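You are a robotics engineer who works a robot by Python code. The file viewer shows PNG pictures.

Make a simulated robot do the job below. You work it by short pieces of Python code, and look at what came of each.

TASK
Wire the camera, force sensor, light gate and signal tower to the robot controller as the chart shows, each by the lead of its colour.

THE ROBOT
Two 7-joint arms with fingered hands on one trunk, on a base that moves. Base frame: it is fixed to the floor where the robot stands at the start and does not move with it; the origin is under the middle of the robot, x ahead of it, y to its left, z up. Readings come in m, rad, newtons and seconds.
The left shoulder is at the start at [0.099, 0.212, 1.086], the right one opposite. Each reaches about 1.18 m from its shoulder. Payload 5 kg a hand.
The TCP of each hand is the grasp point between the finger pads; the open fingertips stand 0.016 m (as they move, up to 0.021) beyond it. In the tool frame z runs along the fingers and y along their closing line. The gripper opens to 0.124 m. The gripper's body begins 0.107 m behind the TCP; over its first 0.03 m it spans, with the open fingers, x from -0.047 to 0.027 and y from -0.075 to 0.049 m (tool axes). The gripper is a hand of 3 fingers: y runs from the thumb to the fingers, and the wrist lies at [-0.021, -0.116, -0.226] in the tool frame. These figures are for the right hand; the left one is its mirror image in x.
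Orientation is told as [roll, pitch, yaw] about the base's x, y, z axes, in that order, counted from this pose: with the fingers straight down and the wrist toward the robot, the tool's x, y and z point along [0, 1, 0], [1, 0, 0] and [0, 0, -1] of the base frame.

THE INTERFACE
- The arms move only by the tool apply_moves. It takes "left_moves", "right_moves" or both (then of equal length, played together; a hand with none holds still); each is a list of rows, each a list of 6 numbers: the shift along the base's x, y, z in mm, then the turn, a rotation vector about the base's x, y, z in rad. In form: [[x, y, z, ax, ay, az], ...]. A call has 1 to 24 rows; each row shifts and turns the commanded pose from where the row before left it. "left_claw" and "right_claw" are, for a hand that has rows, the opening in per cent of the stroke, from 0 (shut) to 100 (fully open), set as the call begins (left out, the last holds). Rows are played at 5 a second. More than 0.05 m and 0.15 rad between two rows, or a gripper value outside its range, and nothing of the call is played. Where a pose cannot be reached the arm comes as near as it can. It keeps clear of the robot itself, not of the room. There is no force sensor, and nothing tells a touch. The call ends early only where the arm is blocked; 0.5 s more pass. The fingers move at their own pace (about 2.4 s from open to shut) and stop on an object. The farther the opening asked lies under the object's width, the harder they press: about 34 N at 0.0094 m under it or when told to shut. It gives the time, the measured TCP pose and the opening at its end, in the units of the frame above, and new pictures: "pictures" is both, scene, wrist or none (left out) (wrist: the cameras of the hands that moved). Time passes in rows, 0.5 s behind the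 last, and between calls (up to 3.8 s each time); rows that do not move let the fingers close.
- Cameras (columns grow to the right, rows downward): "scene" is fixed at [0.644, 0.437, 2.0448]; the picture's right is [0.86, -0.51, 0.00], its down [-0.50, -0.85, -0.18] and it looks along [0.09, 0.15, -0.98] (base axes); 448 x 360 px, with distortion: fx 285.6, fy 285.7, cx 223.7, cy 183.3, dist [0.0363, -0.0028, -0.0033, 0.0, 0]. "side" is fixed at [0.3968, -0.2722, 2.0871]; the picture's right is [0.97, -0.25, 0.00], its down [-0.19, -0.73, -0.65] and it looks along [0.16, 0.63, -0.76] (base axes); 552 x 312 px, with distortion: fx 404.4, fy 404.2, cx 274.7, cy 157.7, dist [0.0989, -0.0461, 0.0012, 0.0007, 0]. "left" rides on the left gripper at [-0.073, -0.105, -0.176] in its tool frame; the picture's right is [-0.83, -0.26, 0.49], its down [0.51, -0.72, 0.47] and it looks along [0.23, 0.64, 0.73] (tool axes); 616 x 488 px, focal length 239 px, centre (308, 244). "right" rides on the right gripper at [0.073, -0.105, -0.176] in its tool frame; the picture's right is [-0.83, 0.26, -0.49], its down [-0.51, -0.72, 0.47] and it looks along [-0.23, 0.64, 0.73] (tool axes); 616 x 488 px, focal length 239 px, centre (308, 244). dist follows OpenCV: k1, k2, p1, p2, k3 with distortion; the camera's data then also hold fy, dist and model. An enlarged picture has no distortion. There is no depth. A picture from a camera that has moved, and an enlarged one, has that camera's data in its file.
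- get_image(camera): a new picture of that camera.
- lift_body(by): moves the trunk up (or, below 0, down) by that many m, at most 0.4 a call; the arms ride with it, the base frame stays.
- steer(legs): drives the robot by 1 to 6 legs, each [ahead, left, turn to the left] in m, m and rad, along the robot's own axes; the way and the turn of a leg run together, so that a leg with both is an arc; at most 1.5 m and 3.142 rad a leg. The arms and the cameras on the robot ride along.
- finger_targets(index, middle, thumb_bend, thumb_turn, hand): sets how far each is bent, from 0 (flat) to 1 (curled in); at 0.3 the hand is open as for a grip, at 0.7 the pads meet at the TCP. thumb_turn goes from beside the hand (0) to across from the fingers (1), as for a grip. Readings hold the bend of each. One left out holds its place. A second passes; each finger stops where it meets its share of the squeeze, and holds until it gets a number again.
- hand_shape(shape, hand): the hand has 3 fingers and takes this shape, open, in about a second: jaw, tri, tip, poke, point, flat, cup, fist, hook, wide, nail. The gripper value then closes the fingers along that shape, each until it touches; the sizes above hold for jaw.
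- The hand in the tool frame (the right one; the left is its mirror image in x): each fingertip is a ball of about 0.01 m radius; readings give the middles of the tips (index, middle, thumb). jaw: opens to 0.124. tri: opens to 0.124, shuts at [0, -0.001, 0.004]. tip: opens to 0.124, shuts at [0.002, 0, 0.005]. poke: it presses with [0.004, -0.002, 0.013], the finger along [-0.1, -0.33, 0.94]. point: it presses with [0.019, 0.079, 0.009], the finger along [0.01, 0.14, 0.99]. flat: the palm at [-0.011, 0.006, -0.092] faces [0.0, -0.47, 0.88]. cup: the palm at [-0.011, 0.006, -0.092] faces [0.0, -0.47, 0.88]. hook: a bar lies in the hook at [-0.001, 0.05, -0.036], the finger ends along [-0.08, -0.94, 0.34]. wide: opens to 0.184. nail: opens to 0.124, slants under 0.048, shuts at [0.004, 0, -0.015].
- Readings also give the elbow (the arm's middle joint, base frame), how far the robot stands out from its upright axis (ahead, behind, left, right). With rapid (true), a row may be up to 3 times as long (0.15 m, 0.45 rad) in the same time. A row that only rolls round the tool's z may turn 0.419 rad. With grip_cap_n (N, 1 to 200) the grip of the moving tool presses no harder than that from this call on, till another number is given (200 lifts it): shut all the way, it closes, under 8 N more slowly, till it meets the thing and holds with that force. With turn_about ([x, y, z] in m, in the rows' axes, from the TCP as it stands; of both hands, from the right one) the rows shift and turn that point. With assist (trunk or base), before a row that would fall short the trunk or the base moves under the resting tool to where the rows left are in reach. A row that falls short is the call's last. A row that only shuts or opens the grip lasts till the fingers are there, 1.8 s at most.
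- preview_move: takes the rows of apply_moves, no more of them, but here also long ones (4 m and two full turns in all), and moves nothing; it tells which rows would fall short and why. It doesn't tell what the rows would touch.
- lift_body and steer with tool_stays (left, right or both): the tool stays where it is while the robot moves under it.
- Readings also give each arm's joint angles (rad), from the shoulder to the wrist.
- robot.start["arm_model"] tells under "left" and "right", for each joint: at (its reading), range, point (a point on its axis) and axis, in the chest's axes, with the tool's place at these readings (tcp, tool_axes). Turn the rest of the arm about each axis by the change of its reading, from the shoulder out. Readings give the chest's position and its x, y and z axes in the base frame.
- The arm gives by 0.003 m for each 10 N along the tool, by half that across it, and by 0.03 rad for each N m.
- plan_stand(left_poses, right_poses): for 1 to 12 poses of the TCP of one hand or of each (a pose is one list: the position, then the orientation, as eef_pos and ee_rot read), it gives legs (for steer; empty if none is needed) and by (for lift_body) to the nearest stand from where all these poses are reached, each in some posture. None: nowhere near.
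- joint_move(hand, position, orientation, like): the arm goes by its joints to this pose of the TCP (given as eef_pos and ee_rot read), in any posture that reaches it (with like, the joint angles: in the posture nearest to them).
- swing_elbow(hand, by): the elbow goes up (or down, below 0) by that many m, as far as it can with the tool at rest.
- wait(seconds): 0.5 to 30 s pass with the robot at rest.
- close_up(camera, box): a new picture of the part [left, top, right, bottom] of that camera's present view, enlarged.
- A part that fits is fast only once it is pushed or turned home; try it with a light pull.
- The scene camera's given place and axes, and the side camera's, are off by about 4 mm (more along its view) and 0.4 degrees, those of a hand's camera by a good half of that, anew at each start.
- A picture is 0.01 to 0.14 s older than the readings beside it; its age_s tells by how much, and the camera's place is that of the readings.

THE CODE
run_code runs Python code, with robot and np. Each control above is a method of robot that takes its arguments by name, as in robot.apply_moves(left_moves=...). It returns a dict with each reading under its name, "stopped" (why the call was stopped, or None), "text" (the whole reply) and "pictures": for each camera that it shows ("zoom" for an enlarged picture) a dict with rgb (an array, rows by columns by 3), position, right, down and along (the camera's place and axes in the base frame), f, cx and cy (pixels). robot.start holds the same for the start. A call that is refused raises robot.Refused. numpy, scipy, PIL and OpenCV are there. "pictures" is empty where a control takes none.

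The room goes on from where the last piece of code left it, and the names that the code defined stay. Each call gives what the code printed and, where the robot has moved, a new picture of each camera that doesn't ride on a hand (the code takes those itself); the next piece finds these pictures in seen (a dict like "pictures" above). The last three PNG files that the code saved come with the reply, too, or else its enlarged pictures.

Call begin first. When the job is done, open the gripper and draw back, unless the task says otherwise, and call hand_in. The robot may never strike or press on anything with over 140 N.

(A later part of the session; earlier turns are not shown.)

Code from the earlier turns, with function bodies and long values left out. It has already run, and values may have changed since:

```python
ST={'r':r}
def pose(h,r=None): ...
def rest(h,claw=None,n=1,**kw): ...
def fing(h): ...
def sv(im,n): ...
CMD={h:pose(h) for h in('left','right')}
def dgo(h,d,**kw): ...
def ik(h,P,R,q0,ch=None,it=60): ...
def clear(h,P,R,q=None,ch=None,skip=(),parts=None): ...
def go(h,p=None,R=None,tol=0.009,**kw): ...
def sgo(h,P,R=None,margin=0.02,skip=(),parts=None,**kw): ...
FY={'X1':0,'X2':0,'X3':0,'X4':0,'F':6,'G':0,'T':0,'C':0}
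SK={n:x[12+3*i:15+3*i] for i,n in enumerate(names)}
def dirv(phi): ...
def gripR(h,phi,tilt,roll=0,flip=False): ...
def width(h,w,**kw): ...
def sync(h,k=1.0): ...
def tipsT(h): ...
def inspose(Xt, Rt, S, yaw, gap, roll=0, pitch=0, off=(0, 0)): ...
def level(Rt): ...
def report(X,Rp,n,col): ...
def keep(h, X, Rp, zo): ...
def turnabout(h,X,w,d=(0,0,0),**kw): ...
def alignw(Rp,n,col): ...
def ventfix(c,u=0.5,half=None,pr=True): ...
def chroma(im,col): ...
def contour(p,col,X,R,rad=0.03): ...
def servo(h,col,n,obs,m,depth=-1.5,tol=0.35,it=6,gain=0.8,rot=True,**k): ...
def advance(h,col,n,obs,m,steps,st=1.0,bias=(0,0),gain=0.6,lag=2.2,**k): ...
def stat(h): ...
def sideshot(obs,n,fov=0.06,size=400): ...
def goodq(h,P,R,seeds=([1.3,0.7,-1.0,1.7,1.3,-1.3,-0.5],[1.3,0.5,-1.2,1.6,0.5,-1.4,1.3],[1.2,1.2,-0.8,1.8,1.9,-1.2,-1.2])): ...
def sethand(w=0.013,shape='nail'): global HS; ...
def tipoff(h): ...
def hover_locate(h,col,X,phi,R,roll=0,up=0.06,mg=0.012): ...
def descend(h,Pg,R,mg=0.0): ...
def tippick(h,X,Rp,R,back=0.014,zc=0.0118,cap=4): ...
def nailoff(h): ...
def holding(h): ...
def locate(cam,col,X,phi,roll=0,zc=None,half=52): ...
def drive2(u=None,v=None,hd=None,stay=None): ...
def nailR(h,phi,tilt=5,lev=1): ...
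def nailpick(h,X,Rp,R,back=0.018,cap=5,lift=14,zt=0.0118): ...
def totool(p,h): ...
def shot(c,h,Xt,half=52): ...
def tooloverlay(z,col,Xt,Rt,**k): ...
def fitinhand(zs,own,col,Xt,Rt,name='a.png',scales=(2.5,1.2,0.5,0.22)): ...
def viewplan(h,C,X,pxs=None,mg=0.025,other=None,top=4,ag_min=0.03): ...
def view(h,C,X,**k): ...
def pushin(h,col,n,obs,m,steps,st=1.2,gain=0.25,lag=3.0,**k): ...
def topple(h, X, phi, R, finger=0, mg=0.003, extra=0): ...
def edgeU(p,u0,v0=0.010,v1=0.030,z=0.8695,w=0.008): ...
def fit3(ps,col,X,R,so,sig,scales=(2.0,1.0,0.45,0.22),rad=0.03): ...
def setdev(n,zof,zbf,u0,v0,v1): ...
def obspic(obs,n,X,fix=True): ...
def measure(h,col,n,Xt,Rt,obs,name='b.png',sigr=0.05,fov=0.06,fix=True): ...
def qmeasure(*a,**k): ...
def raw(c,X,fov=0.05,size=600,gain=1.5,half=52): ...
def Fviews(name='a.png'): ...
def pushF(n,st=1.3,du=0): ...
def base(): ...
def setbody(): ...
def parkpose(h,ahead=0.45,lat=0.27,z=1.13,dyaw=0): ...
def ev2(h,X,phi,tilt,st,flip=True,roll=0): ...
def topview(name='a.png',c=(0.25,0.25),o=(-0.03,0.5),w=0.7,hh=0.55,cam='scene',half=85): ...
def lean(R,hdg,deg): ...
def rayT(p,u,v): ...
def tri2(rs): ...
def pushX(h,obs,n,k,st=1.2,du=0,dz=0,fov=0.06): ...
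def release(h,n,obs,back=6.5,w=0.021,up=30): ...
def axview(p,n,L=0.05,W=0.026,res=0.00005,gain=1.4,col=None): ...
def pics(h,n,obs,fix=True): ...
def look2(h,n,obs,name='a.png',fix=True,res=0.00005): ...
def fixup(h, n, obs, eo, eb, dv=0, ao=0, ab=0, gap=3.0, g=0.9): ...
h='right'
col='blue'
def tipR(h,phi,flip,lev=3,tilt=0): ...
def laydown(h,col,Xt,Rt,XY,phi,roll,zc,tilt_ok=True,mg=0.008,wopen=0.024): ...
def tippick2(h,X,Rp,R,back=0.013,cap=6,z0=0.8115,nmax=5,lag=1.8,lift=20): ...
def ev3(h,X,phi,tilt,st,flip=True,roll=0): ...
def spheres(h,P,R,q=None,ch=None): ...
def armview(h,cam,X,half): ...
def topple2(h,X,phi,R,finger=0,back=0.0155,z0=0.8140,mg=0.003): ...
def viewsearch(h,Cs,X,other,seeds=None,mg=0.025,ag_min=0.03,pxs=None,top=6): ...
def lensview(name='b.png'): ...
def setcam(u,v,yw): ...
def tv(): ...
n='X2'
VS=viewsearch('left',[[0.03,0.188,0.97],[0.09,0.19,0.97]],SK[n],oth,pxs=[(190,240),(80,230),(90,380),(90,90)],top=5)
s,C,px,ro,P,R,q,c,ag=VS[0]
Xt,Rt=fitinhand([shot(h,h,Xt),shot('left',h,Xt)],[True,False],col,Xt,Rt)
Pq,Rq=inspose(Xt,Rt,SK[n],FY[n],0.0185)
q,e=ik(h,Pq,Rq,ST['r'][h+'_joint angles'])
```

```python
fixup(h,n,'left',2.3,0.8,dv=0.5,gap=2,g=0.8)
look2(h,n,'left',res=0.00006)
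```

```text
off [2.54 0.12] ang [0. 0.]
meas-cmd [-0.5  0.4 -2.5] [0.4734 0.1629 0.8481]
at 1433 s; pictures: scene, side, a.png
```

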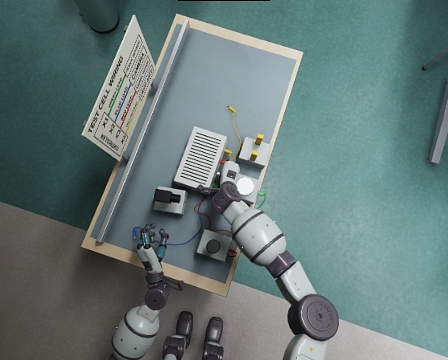

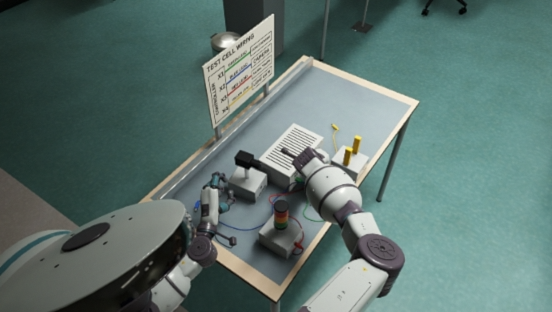

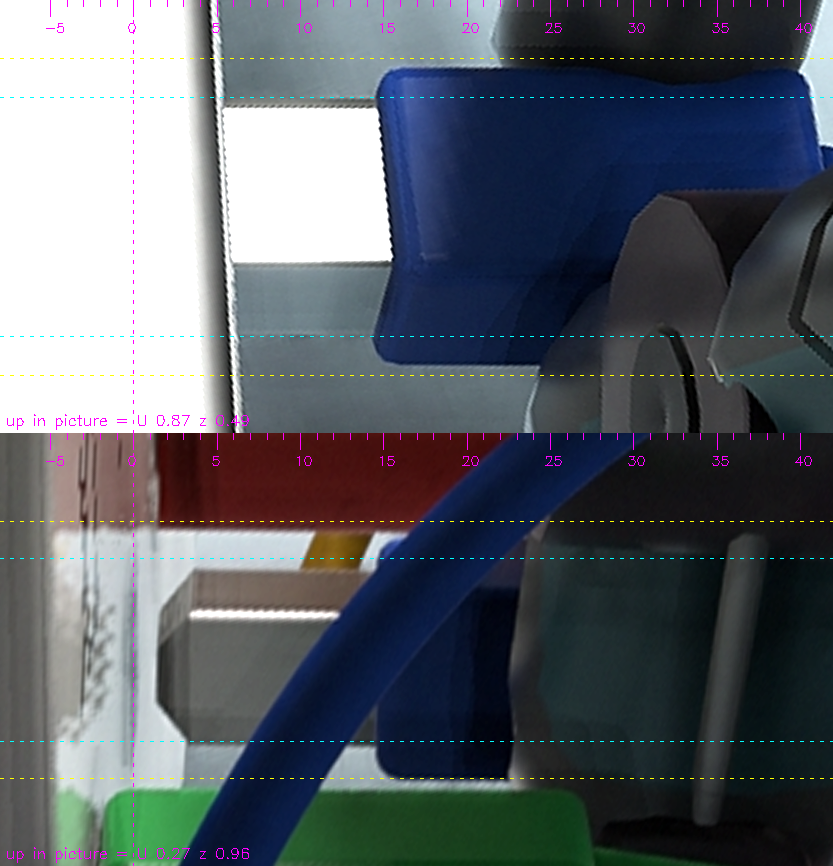

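```python
dgo(h,dirv(90+FY[n])*2.5,step=0.002,quiet=True);dgo(h,dirv(90+FY[n])*1.5,step=0.002,quiet=True)
look2(h,n,'left',res=0.00006)
```

```text
meas-cmd [ 0.5 -0.1 -0.2] [0.4744 0.1664 0.8504]
at 1434 s; pictures: scene, side, a.png
```

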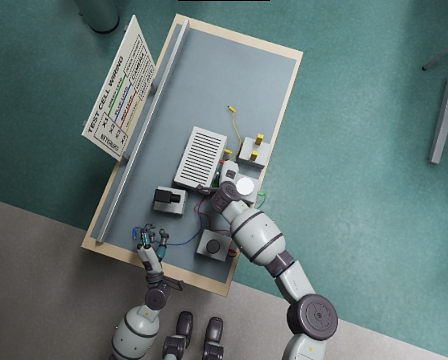

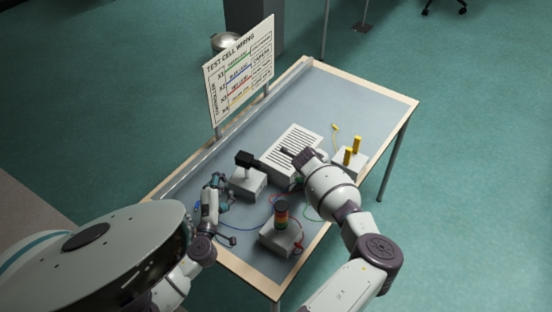

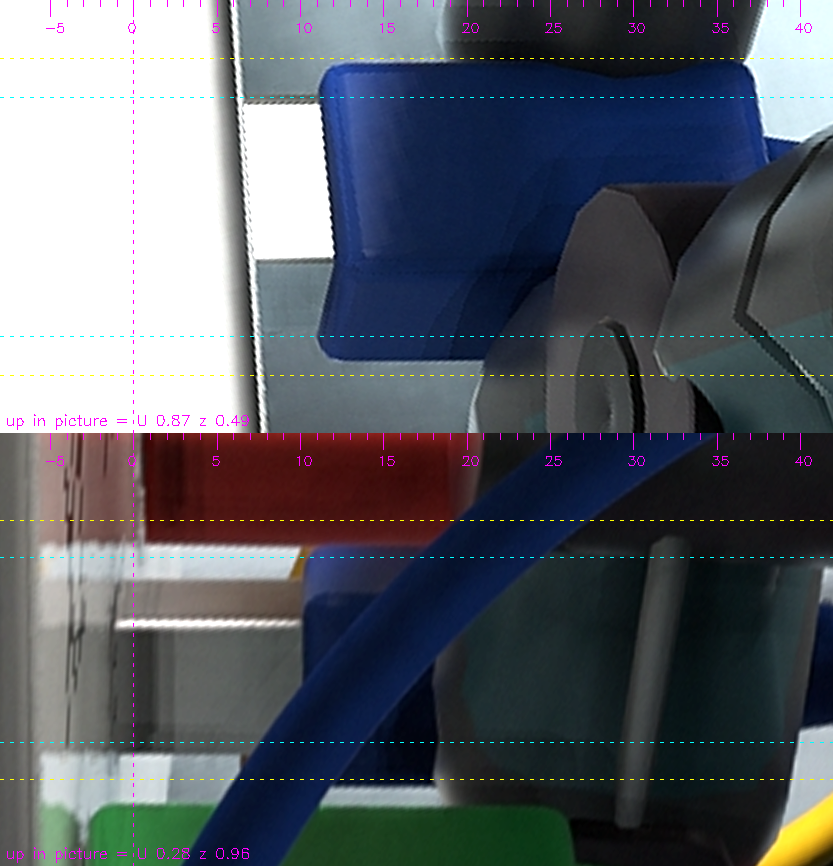

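```python
import inspect
print(h,n,col)
print(Xt,Rt)
look2(h,n,'left')
```

```text
right X2 blue
[ 0.0178 -0.0022  0.0096] [[ 0.9787 -0.1219  0.1653]
 [-0.1246 -0.9922  0.0061]
 [ 0.1633 -0.0266 -0.9862]]
meas-cmd [ 0.5 -0.1 -0.2] [0.4744 0.1664 0.8504]
at 1434 s; pictures: a.png
```

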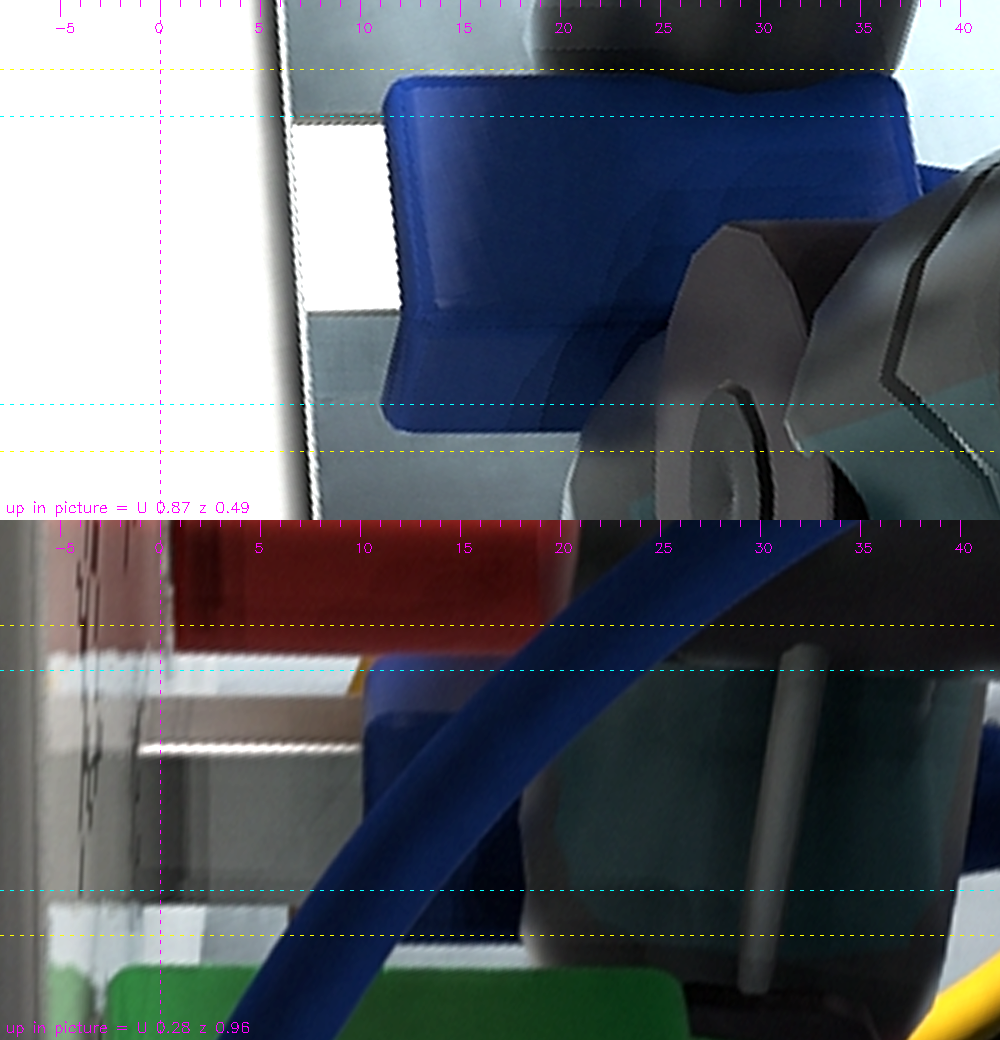

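```python
pushX(h,'left',n,3,1.2)
look2(h,n,'left')
```

```text
0 meas-cmd [ 0.3 -0.7 -0.3] [0.4742 0.1669 0.8503] [[4.7, 14.0, 5.7], [1.8, -14.9, 3.8]]
1 meas-cmd [-0.4 -0.5 -1. ] [0.4735 0.1684 0.8496] [[4.7, 14.0, 5.7], [1.8, -14.9, 3.8]]
2 meas-cmd [-0.8 -1.5  0. ] [0.4731 0.1685 0.8506] [[4.7, 14.0, 5.7], [1.8, -14.9, 3.8]]
meas-cmd [-0.8 -1.5  0. ] [0.4731 0.1685 0.8506]
at 1435 s; pictures: scene, side, a.png
```

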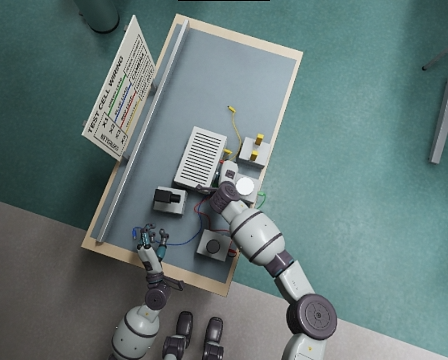

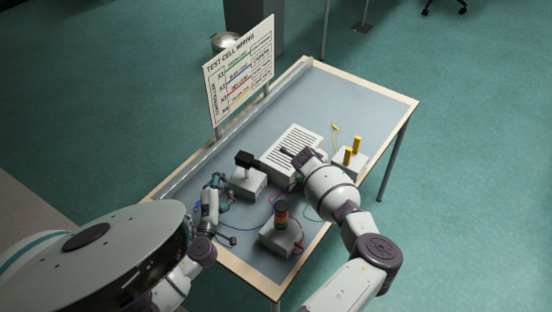

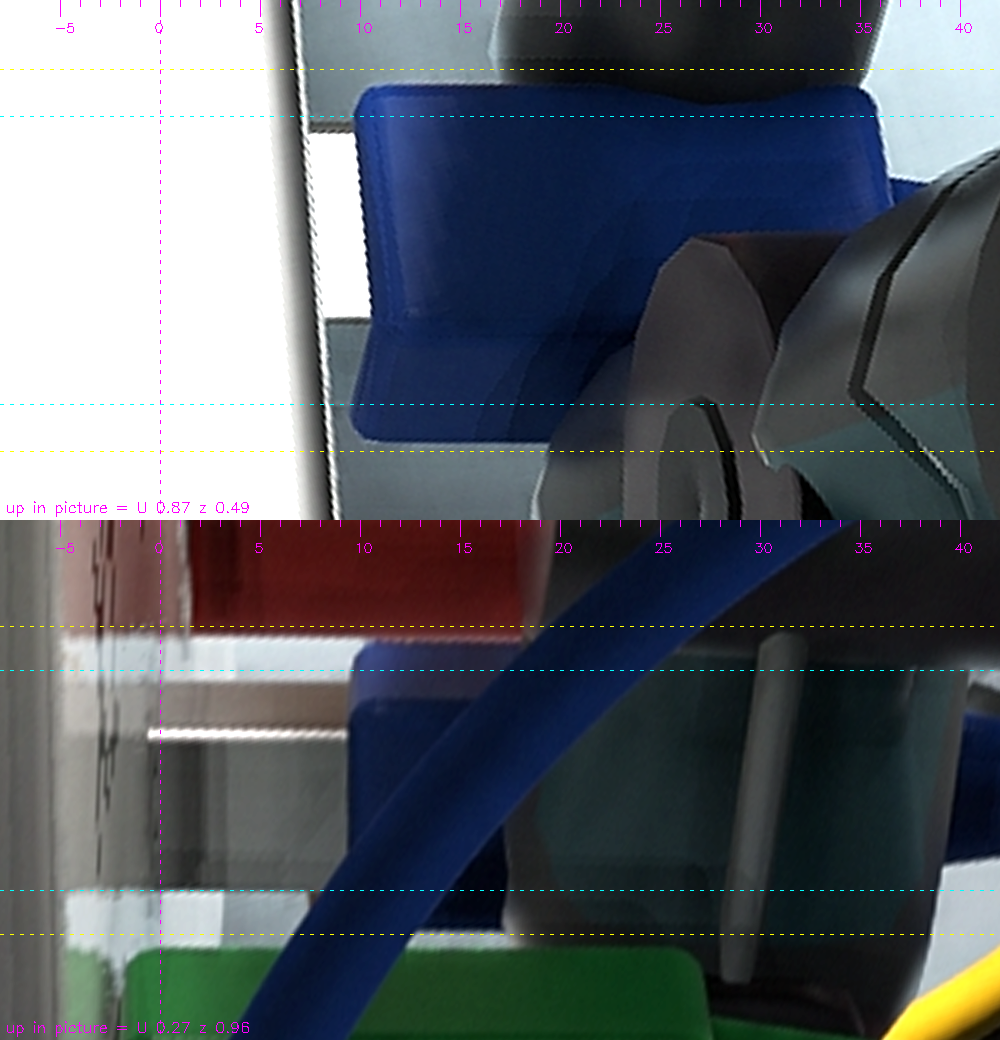

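```python
r=rest(h,0,grip_cap_n=22)
pushX(h,'left',n,3,1.2)
look2(h,n,'left')
```

```text
0 meas-cmd [-0.5  0.9  0.3] [0.4735 0.1722 0.8509] [[7.0, 10.1, 5.1], [3.2, -14.2, 4.4]]
1 meas-cmd [ 0.6  0.5 -0.6] [0.4745 0.173  0.85  ] [[5.3, 9.2, 4.6], [1.3, -14.7, 3.2]]
2 meas-cmd [-1.6 -0.3 -0.4] [0.4724 0.1734 0.8502] [[2.8, 11.0, 4.5], [3.5, -14.0, 4.5]]
meas-cmd [-1.6 -0.3 -0.4] [0.4724 0.1734 0.8502]
at 1438 s; pictures: scene, side, a.png
```

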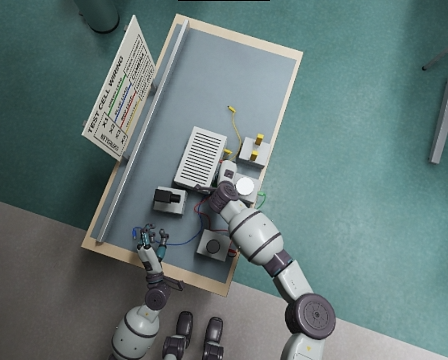

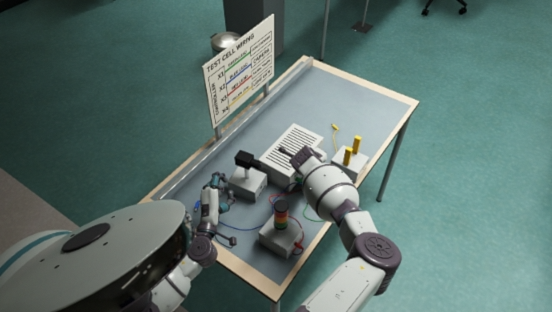

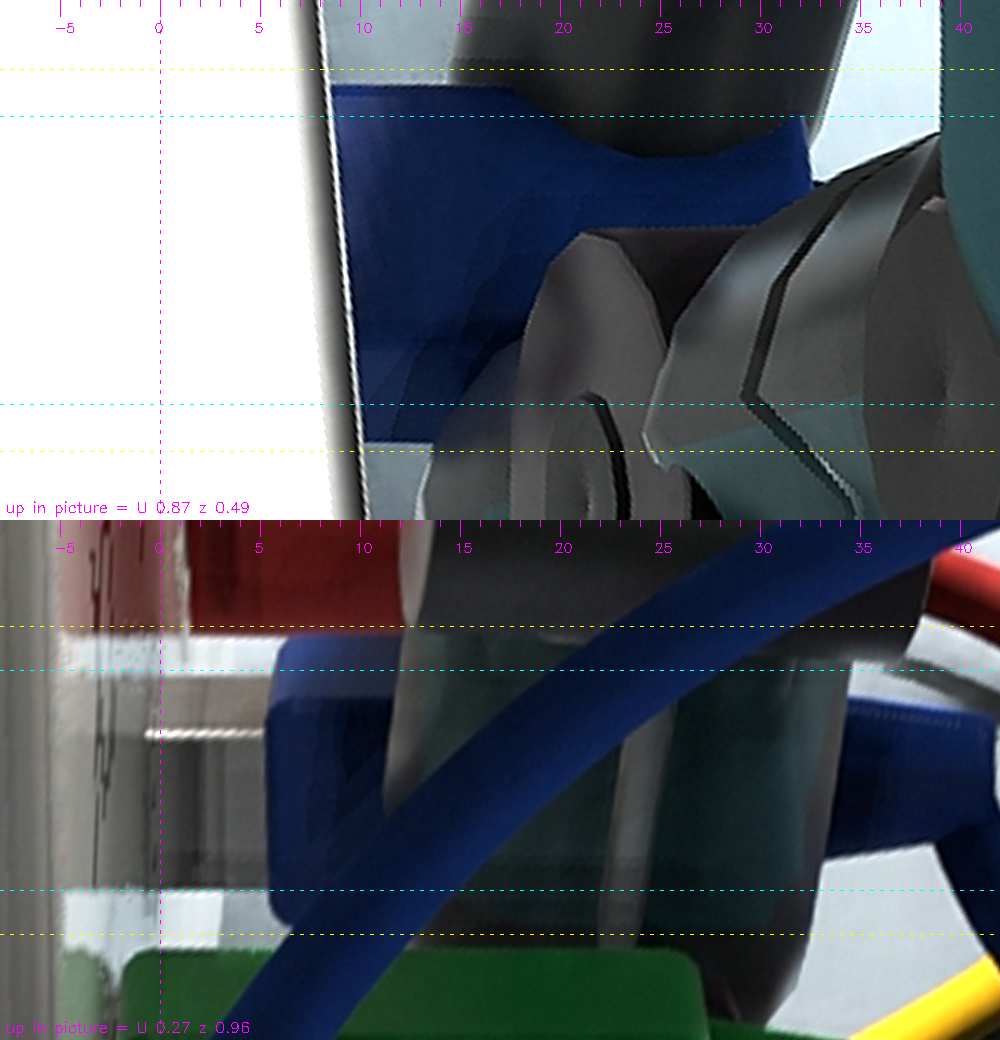

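```python
print(tipsT(h), fing(h))
S=SK[n]
a=raw('right',S+np.array([0,-0.02,0]),fov=0.09,size=600)
b=raw('left',S+np.array([0,-0.02,0.01]),fov=0.13,size=600)
print(type(a))
from PIL import Image
def cat(*ims):
    ims=[np.asarray(i) for i in ims]
    H=max(i.shape[0] for i in ims)
    return np.hstack([np.pad(i,((0,H-i.shape[0]),(0,0),(0,0))) for i in ims])
Image.fromarray(cat(a,b)).save('a.png')
```

```text
tip 0.0066 [0.69, 1.0, 0.67, 1.0] [[0.0028, 0.011, 0.0045], [-0.0126, -0.0018, -0.0715], [0.0035, -0.014, 0.0045]]
[[0.4837 0.1758 0.8464]
 [0.4589 0.1789 0.8461]] None
<class 'numpy.ndarray'>
at 1438 s; pictures: a.png
```

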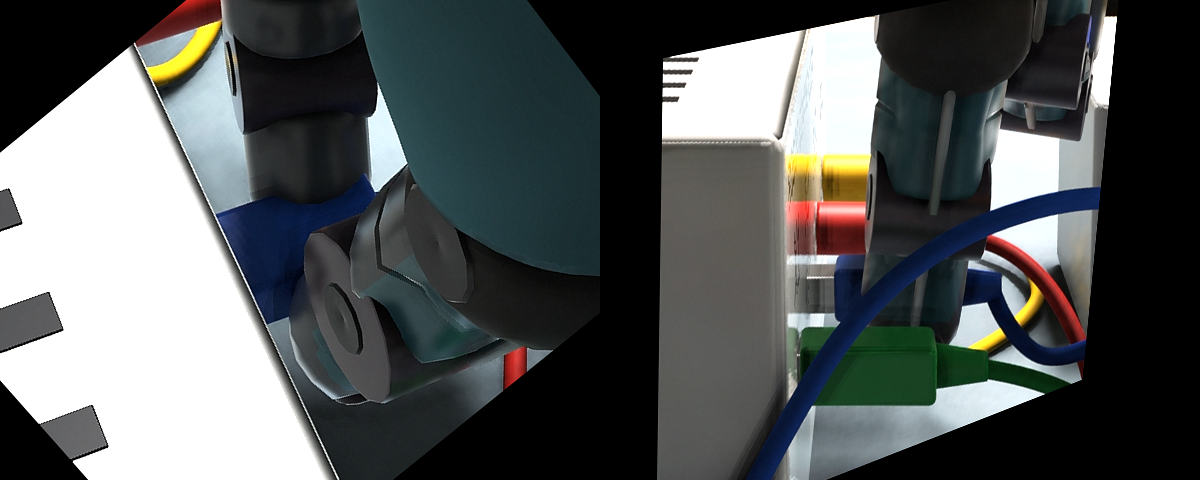

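```python
r=rest(h,0,n=3,grip_cap_n=17)
fing(h); print(tipsT(h))
look2(h,n,'left')
```

```text
tip 0.0065 [0.68, 1.0, 0.68, 1.0] [[0.0044, 0.0115, 0.0052], [-0.0126, -0.0018, -0.0715], [0.0035, -0.014, 0.0045]]
[[0.4845 0.1773 0.846 ]
 [0.4591 0.1788 0.8462]]
meas-cmd [-1.4 -0.4 -0.3] [0.4725 0.1733 0.8503]
at 1439 s; pictures: scene, side, a.png
```

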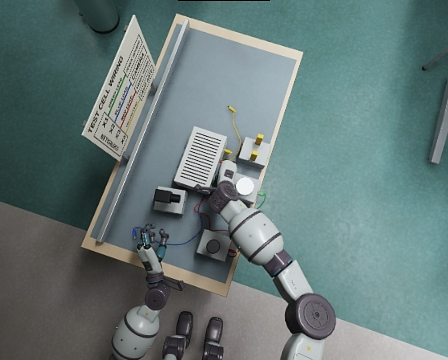

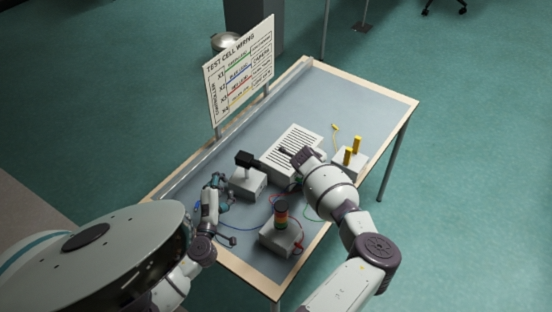

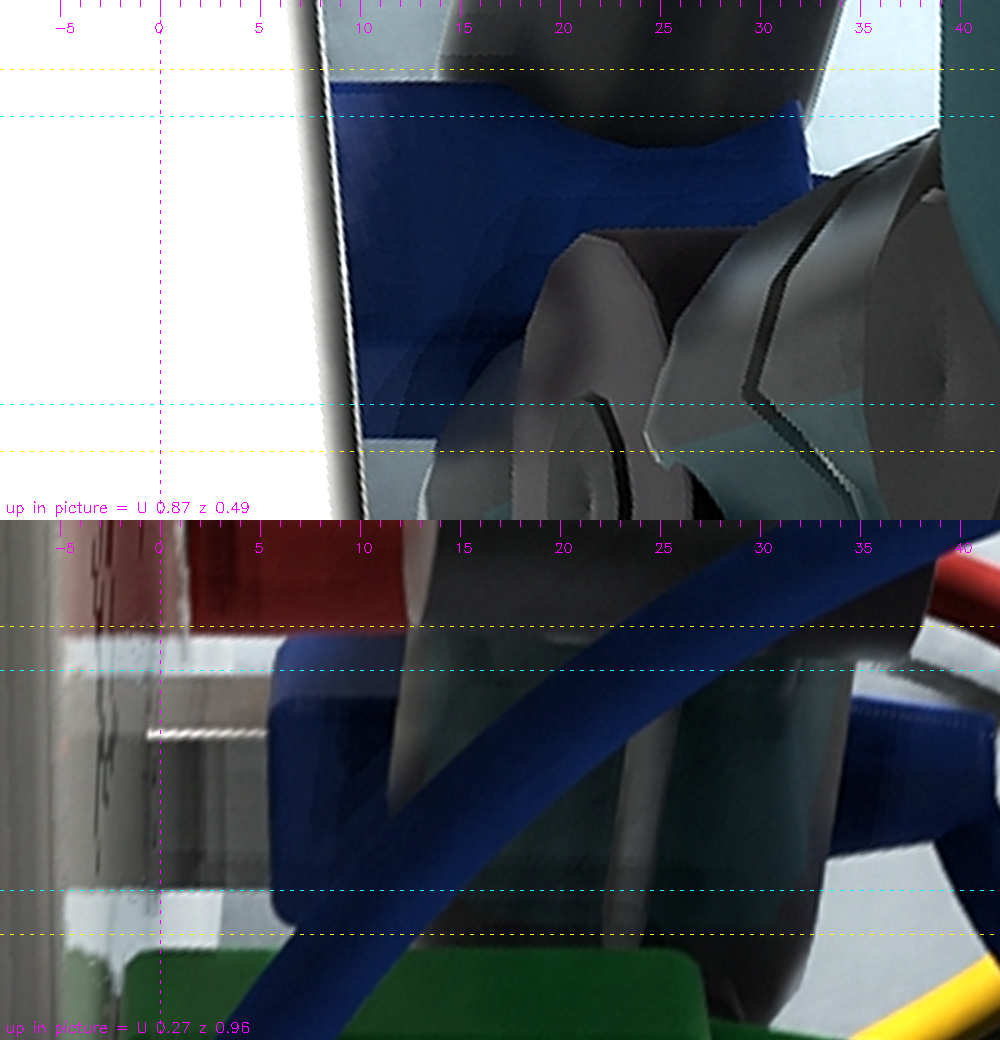

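```python
pushX(h,'left',n,3,1.2)
look2(h,n,'left')
```

```text
0 meas-cmd [-1.4 -1.5 -0.3] [0.4725 0.1734 0.8503] [[4.4, 11.5, 5.2], [3.5, -14.0, 4.5]]
1 meas-cmd [-0.8 -3.4  1.3] [0.4732 0.1727 0.8519] [[4.4, 11.5, 5.2], [3.5, -14.0, 4.5]]
2 meas-cmd [-0.8 -4.   1.3] [0.4732 0.1732 0.8519] [[4.3, 12.8, 4.5], [2.0, -13.7, 4.4]]
meas-cmd [-0.8 -4.   1.3] [0.4732 0.1732 0.8519]
at 1441 s; pictures: scene, side, a.png
```

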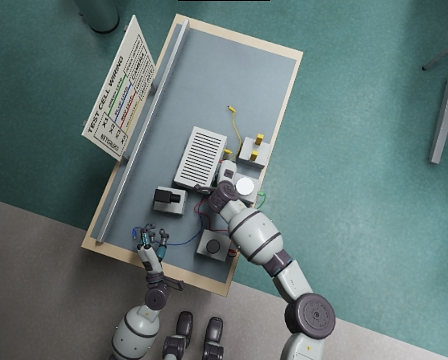

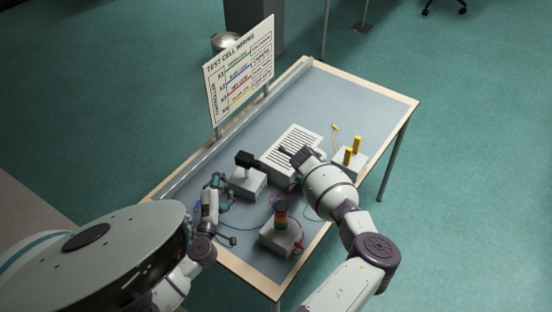

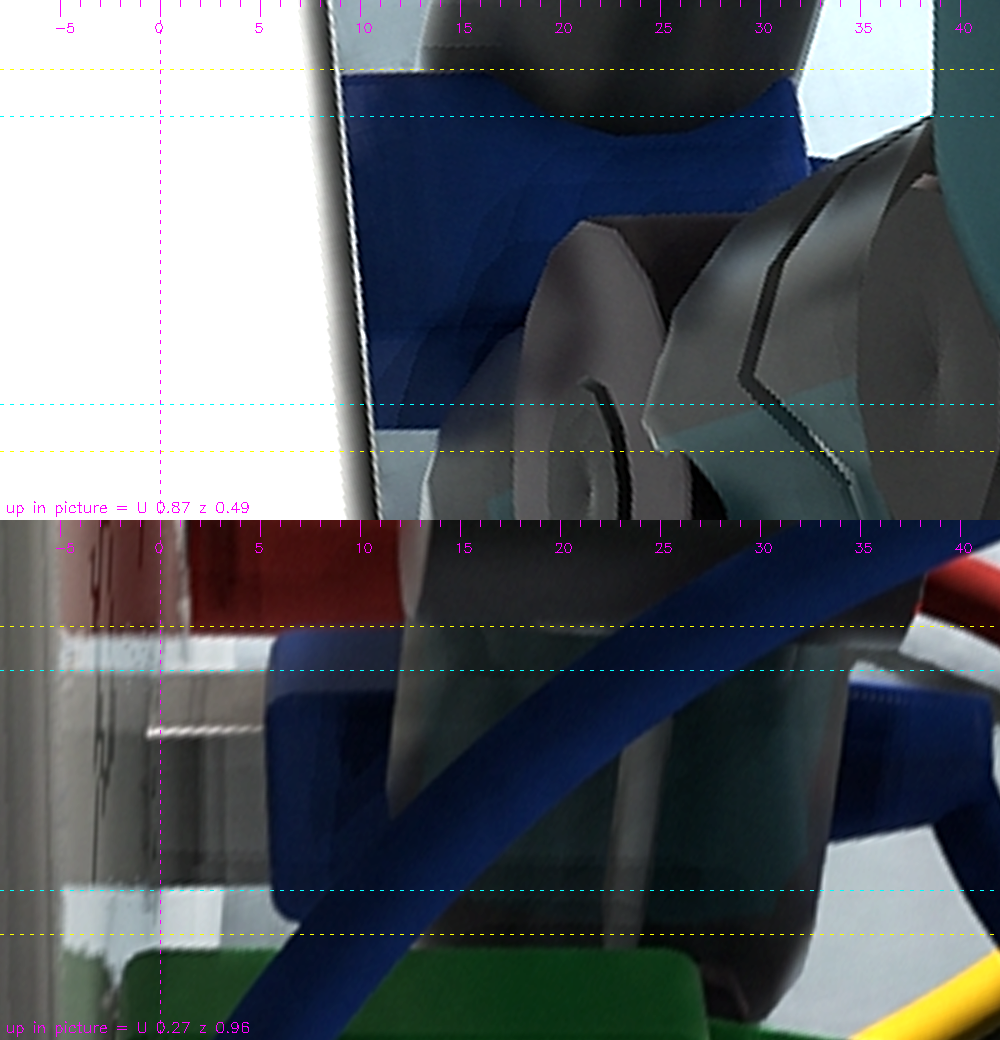

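```python
r=rest(h,0,n=1,grip_cap_n=20)
pushX(h,'left',n,2,1.2)
look2(h,n,'left')
```

```text
0 meas-cmd [ 0.1 -3.2 -0.2] [0.4741 0.1752 0.8504] [[3.2, 11.4, 5.1], [0.9, -14.1, 2.9]]
1 meas-cmd [ 0.3 -2.6 -0.7] [0.4743 0.177  0.8499] [[3.2, 11.4, 5.1], [0.9, -14.1, 2.9]]
meas-cmd [ 0.3 -2.6 -0.7] [0.4743 0.177  0.8499]
at 1442 s; pictures: scene, side, a.png
```

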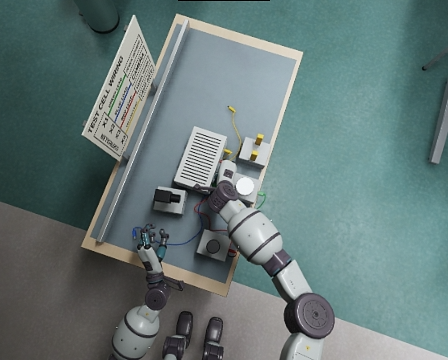

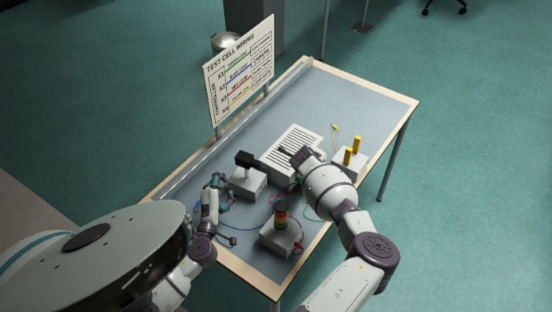

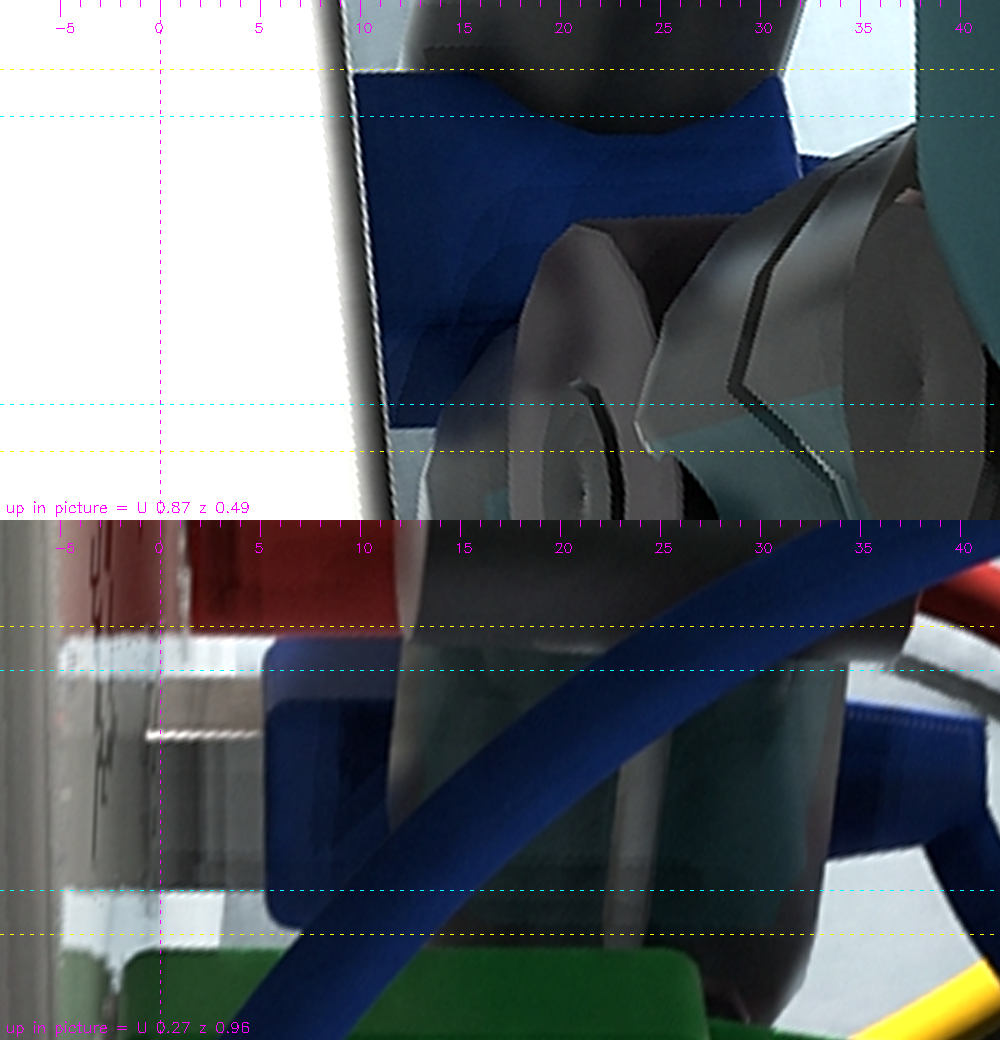

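```python
pushX(h,'left',n,2,1.2)
look2(h,n,'left')
```

```text
0 meas-cmd [ 1.1 -3.9 -1.3] [0.4751 0.177  0.8493] [[3.2, 11.4, 5.1], [0.9, -14.1, 2.9]]
1 meas-cmd [ 0.9 -4.4 -1.1] [0.475  0.1776 0.8495] [[3.2, 11.4, 5.1], [-0.1, -14.6, 2.9]]
meas-cmd [ 0.9 -4.4 -1.1] [0.475  0.1776 0.8495]
at 1443 s; pictures: scene, side, a.png
```

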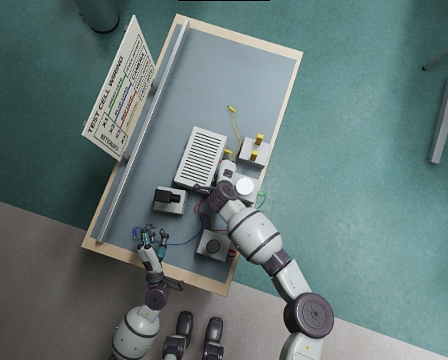

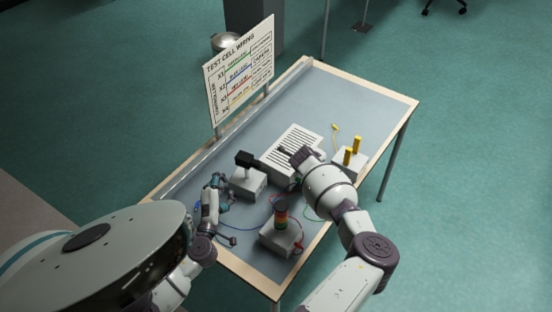

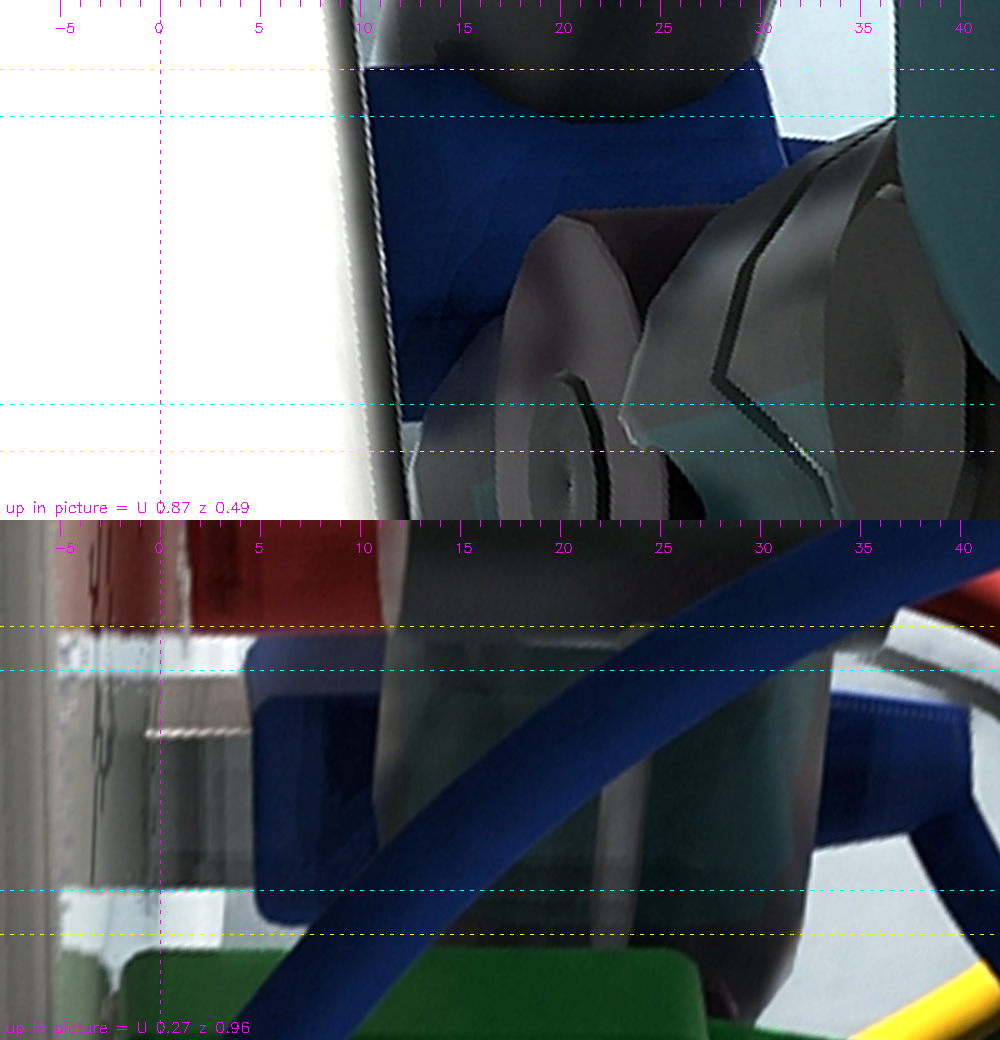

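```python
pushX(h,'left',n,2,1.2)
look2(h,n,'left')
```

```text
0 meas-cmd [-0.2 -5.6 -1.7] [0.4738 0.1777 0.8489] [[3.2, 11.4, 5.1], [-0.5, -13.5, 3.0]]
1 meas-cmd [-0.3 -6.6 -1.5] [0.4737 0.1779 0.8491] [[3.2, 11.4, 5.1], [-0.5, -13.5, 3.0]]
meas-cmd [-0.3 -6.6 -1.5] [0.4737 0.1779 0.8491]
at 1444 s; pictures: scene, side, a.png
```

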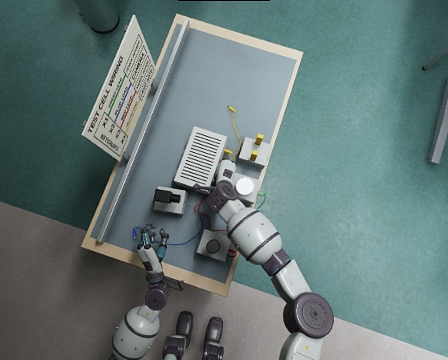

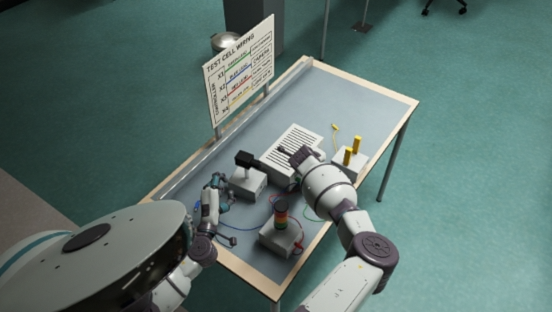

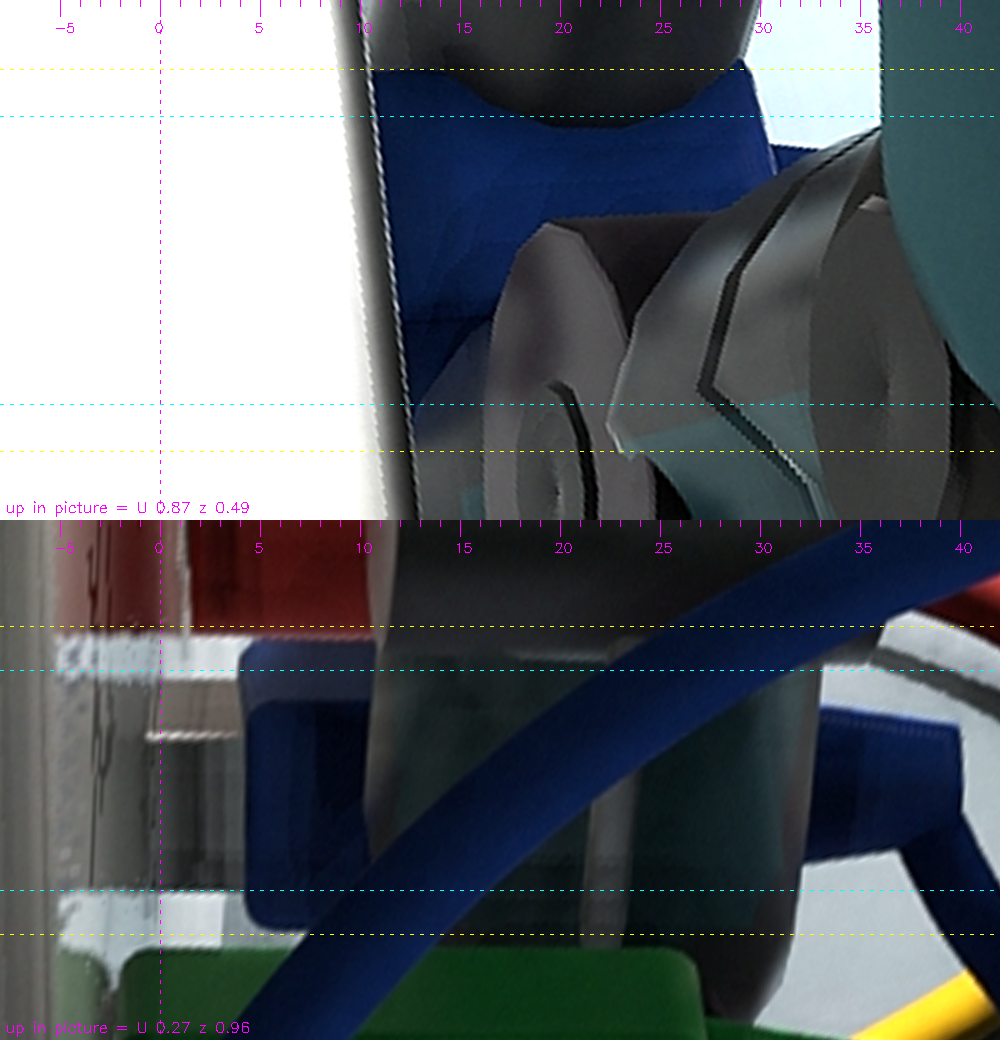

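```python
S=SK[n]
b=raw('left',S+np.array([0,-0.01,0.04]),fov=0.16,size=800)
a=raw('right',S+np.array([0,-0.02,0.02]),fov=0.2,size=600)
Image.fromarray(cat(b,a)).save('a.png')
P,R=pose(h); print(P,R, CMD[h])
```

```text
[0.4737 0.1779 0.8491] [[ 0.0989  0.9946  0.0299]
 [ 0.9826 -0.1024  0.1551]
 [ 0.1573  0.014  -0.9874]] (array([0.474 , 0.1845, 0.8506]), array([[ 0.0922,  0.9955,  0.0216],
       [ 0.9819, -0.0945,  0.1642],
       [ 0.1655,  0.0061, -0.9862]]))
at 1444 s; pictures: a.png
```

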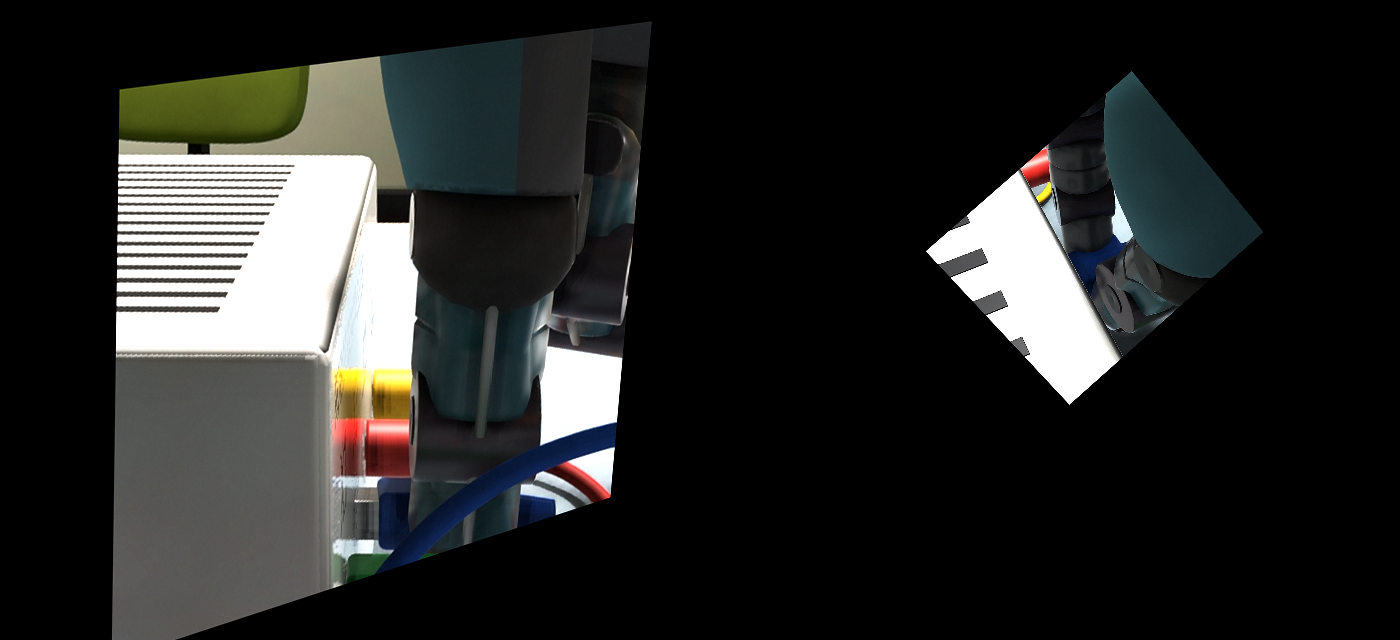

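```python
pushX(h,'left',n,2,1.2,dz=-0.4)
look2(h,n,'left')
```

```text
0 meas-cmd [ 0.3 -6.3 -1.3] [0.4743 0.1793 0.8489] [[3.2, 11.4, 5.1], [-0.7, -12.6, 2.9]]
1 meas-cmd [ 1.6 -6.7 -1. ] [0.4757 0.1802 0.8492] [[3.2, 11.4, 5.1], [-1.5, -12.7, 3.1]]
meas-cmd [ 1.6 -6.7 -1. ] [0.4757 0.1802 0.8492]
at 1445 s; pictures: scene, side, a.png
```

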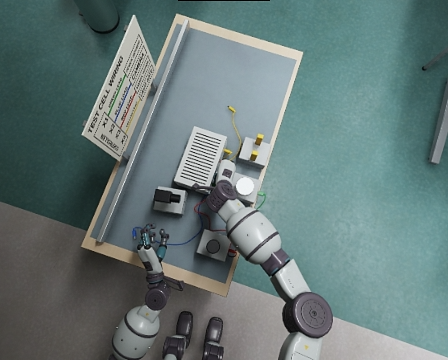

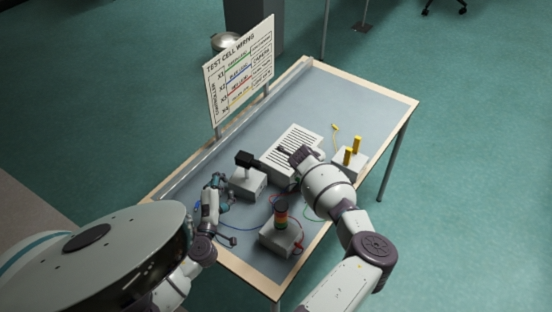

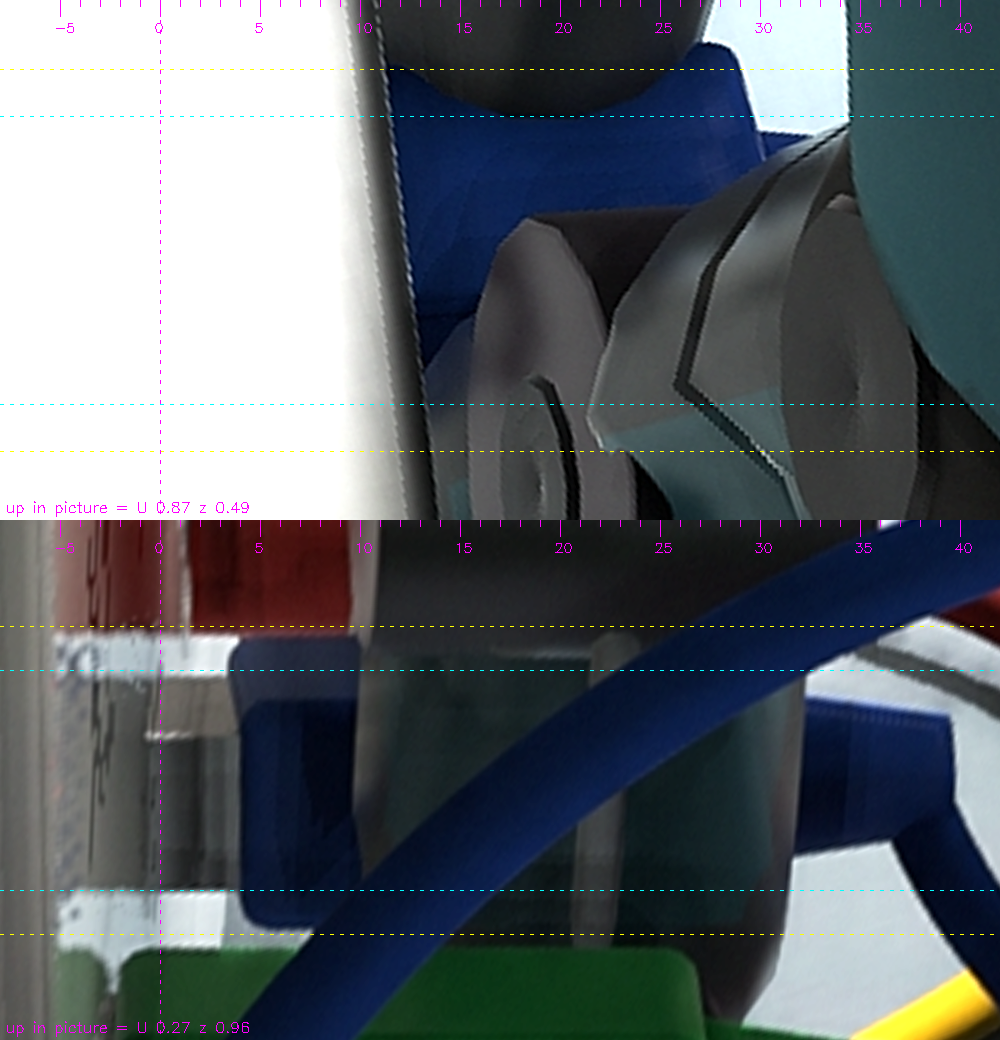

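```python
print(tipsT(h))
dgo(h,[-0.5,-6.0,0]) if False else None
import dis
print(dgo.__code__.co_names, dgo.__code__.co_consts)
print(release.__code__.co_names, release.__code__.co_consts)
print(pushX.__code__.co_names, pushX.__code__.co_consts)
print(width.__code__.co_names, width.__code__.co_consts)
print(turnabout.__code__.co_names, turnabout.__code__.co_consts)
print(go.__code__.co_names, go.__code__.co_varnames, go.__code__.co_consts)
```

```text
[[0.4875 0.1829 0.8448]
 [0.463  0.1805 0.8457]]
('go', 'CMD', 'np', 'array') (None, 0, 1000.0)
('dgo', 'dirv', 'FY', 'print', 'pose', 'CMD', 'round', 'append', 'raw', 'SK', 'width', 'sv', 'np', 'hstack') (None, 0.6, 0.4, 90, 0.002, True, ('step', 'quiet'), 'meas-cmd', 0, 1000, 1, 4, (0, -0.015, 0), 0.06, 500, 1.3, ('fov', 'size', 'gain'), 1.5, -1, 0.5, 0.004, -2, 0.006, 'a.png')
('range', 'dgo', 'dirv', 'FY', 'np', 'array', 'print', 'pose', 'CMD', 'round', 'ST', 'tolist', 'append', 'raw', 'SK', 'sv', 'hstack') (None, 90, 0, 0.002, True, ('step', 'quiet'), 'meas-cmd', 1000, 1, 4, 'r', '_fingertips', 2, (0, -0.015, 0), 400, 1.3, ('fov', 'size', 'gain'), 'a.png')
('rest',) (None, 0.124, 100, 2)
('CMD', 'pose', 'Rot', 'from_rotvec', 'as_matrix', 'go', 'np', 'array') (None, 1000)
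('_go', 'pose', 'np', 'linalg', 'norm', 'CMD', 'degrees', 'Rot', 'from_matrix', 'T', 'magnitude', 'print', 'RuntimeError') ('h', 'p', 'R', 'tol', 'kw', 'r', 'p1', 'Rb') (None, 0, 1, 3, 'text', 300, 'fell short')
at 1445 s; pictures: none, as the robot has not moved
```

```python
dgo(h,[0,-4,0],step=0.002,quiet=True)
print((pose(h)[0]-CMD[h][0])*1000, tipsT(h))
dgo(h,[0,-2.5,0],step=0.002,quiet=True)
print((pose(h)[0]-CMD[h][0])*1000, tipsT(h))
width(h,0.021)
print((pose(h)[0]-CMD[h][0])*1000, tipsT(h)); fing(h)
look2(h,n,'left')
```

```text
[-0.0227 -3.3849 -0.4653] [[0.4865 0.1829 0.8457]
 [0.4611 0.18   0.8469]]
[-0.7063 -1.2205 -0.4653] [[0.4858 0.1826 0.8458]
 [0.4611 0.1797 0.8462]]
[-0.4752  2.2719 -0.9653] [[0.4943 0.1833 0.8448]
 [0.4526 0.1858 0.846 ]]
tip 0.023 [0.62, 0.94, 0.62, 1.0] [[0.0019, 0.0205, 0.005], [-0.0113, -0.0062, -0.0586], [0.0007, -0.0212, 0.0031]]
meas-cmd [-0.5  2.3 -1. ] [0.4736 0.1826 0.8492]
at 1448 s; pictures: scene, side, a.png
```

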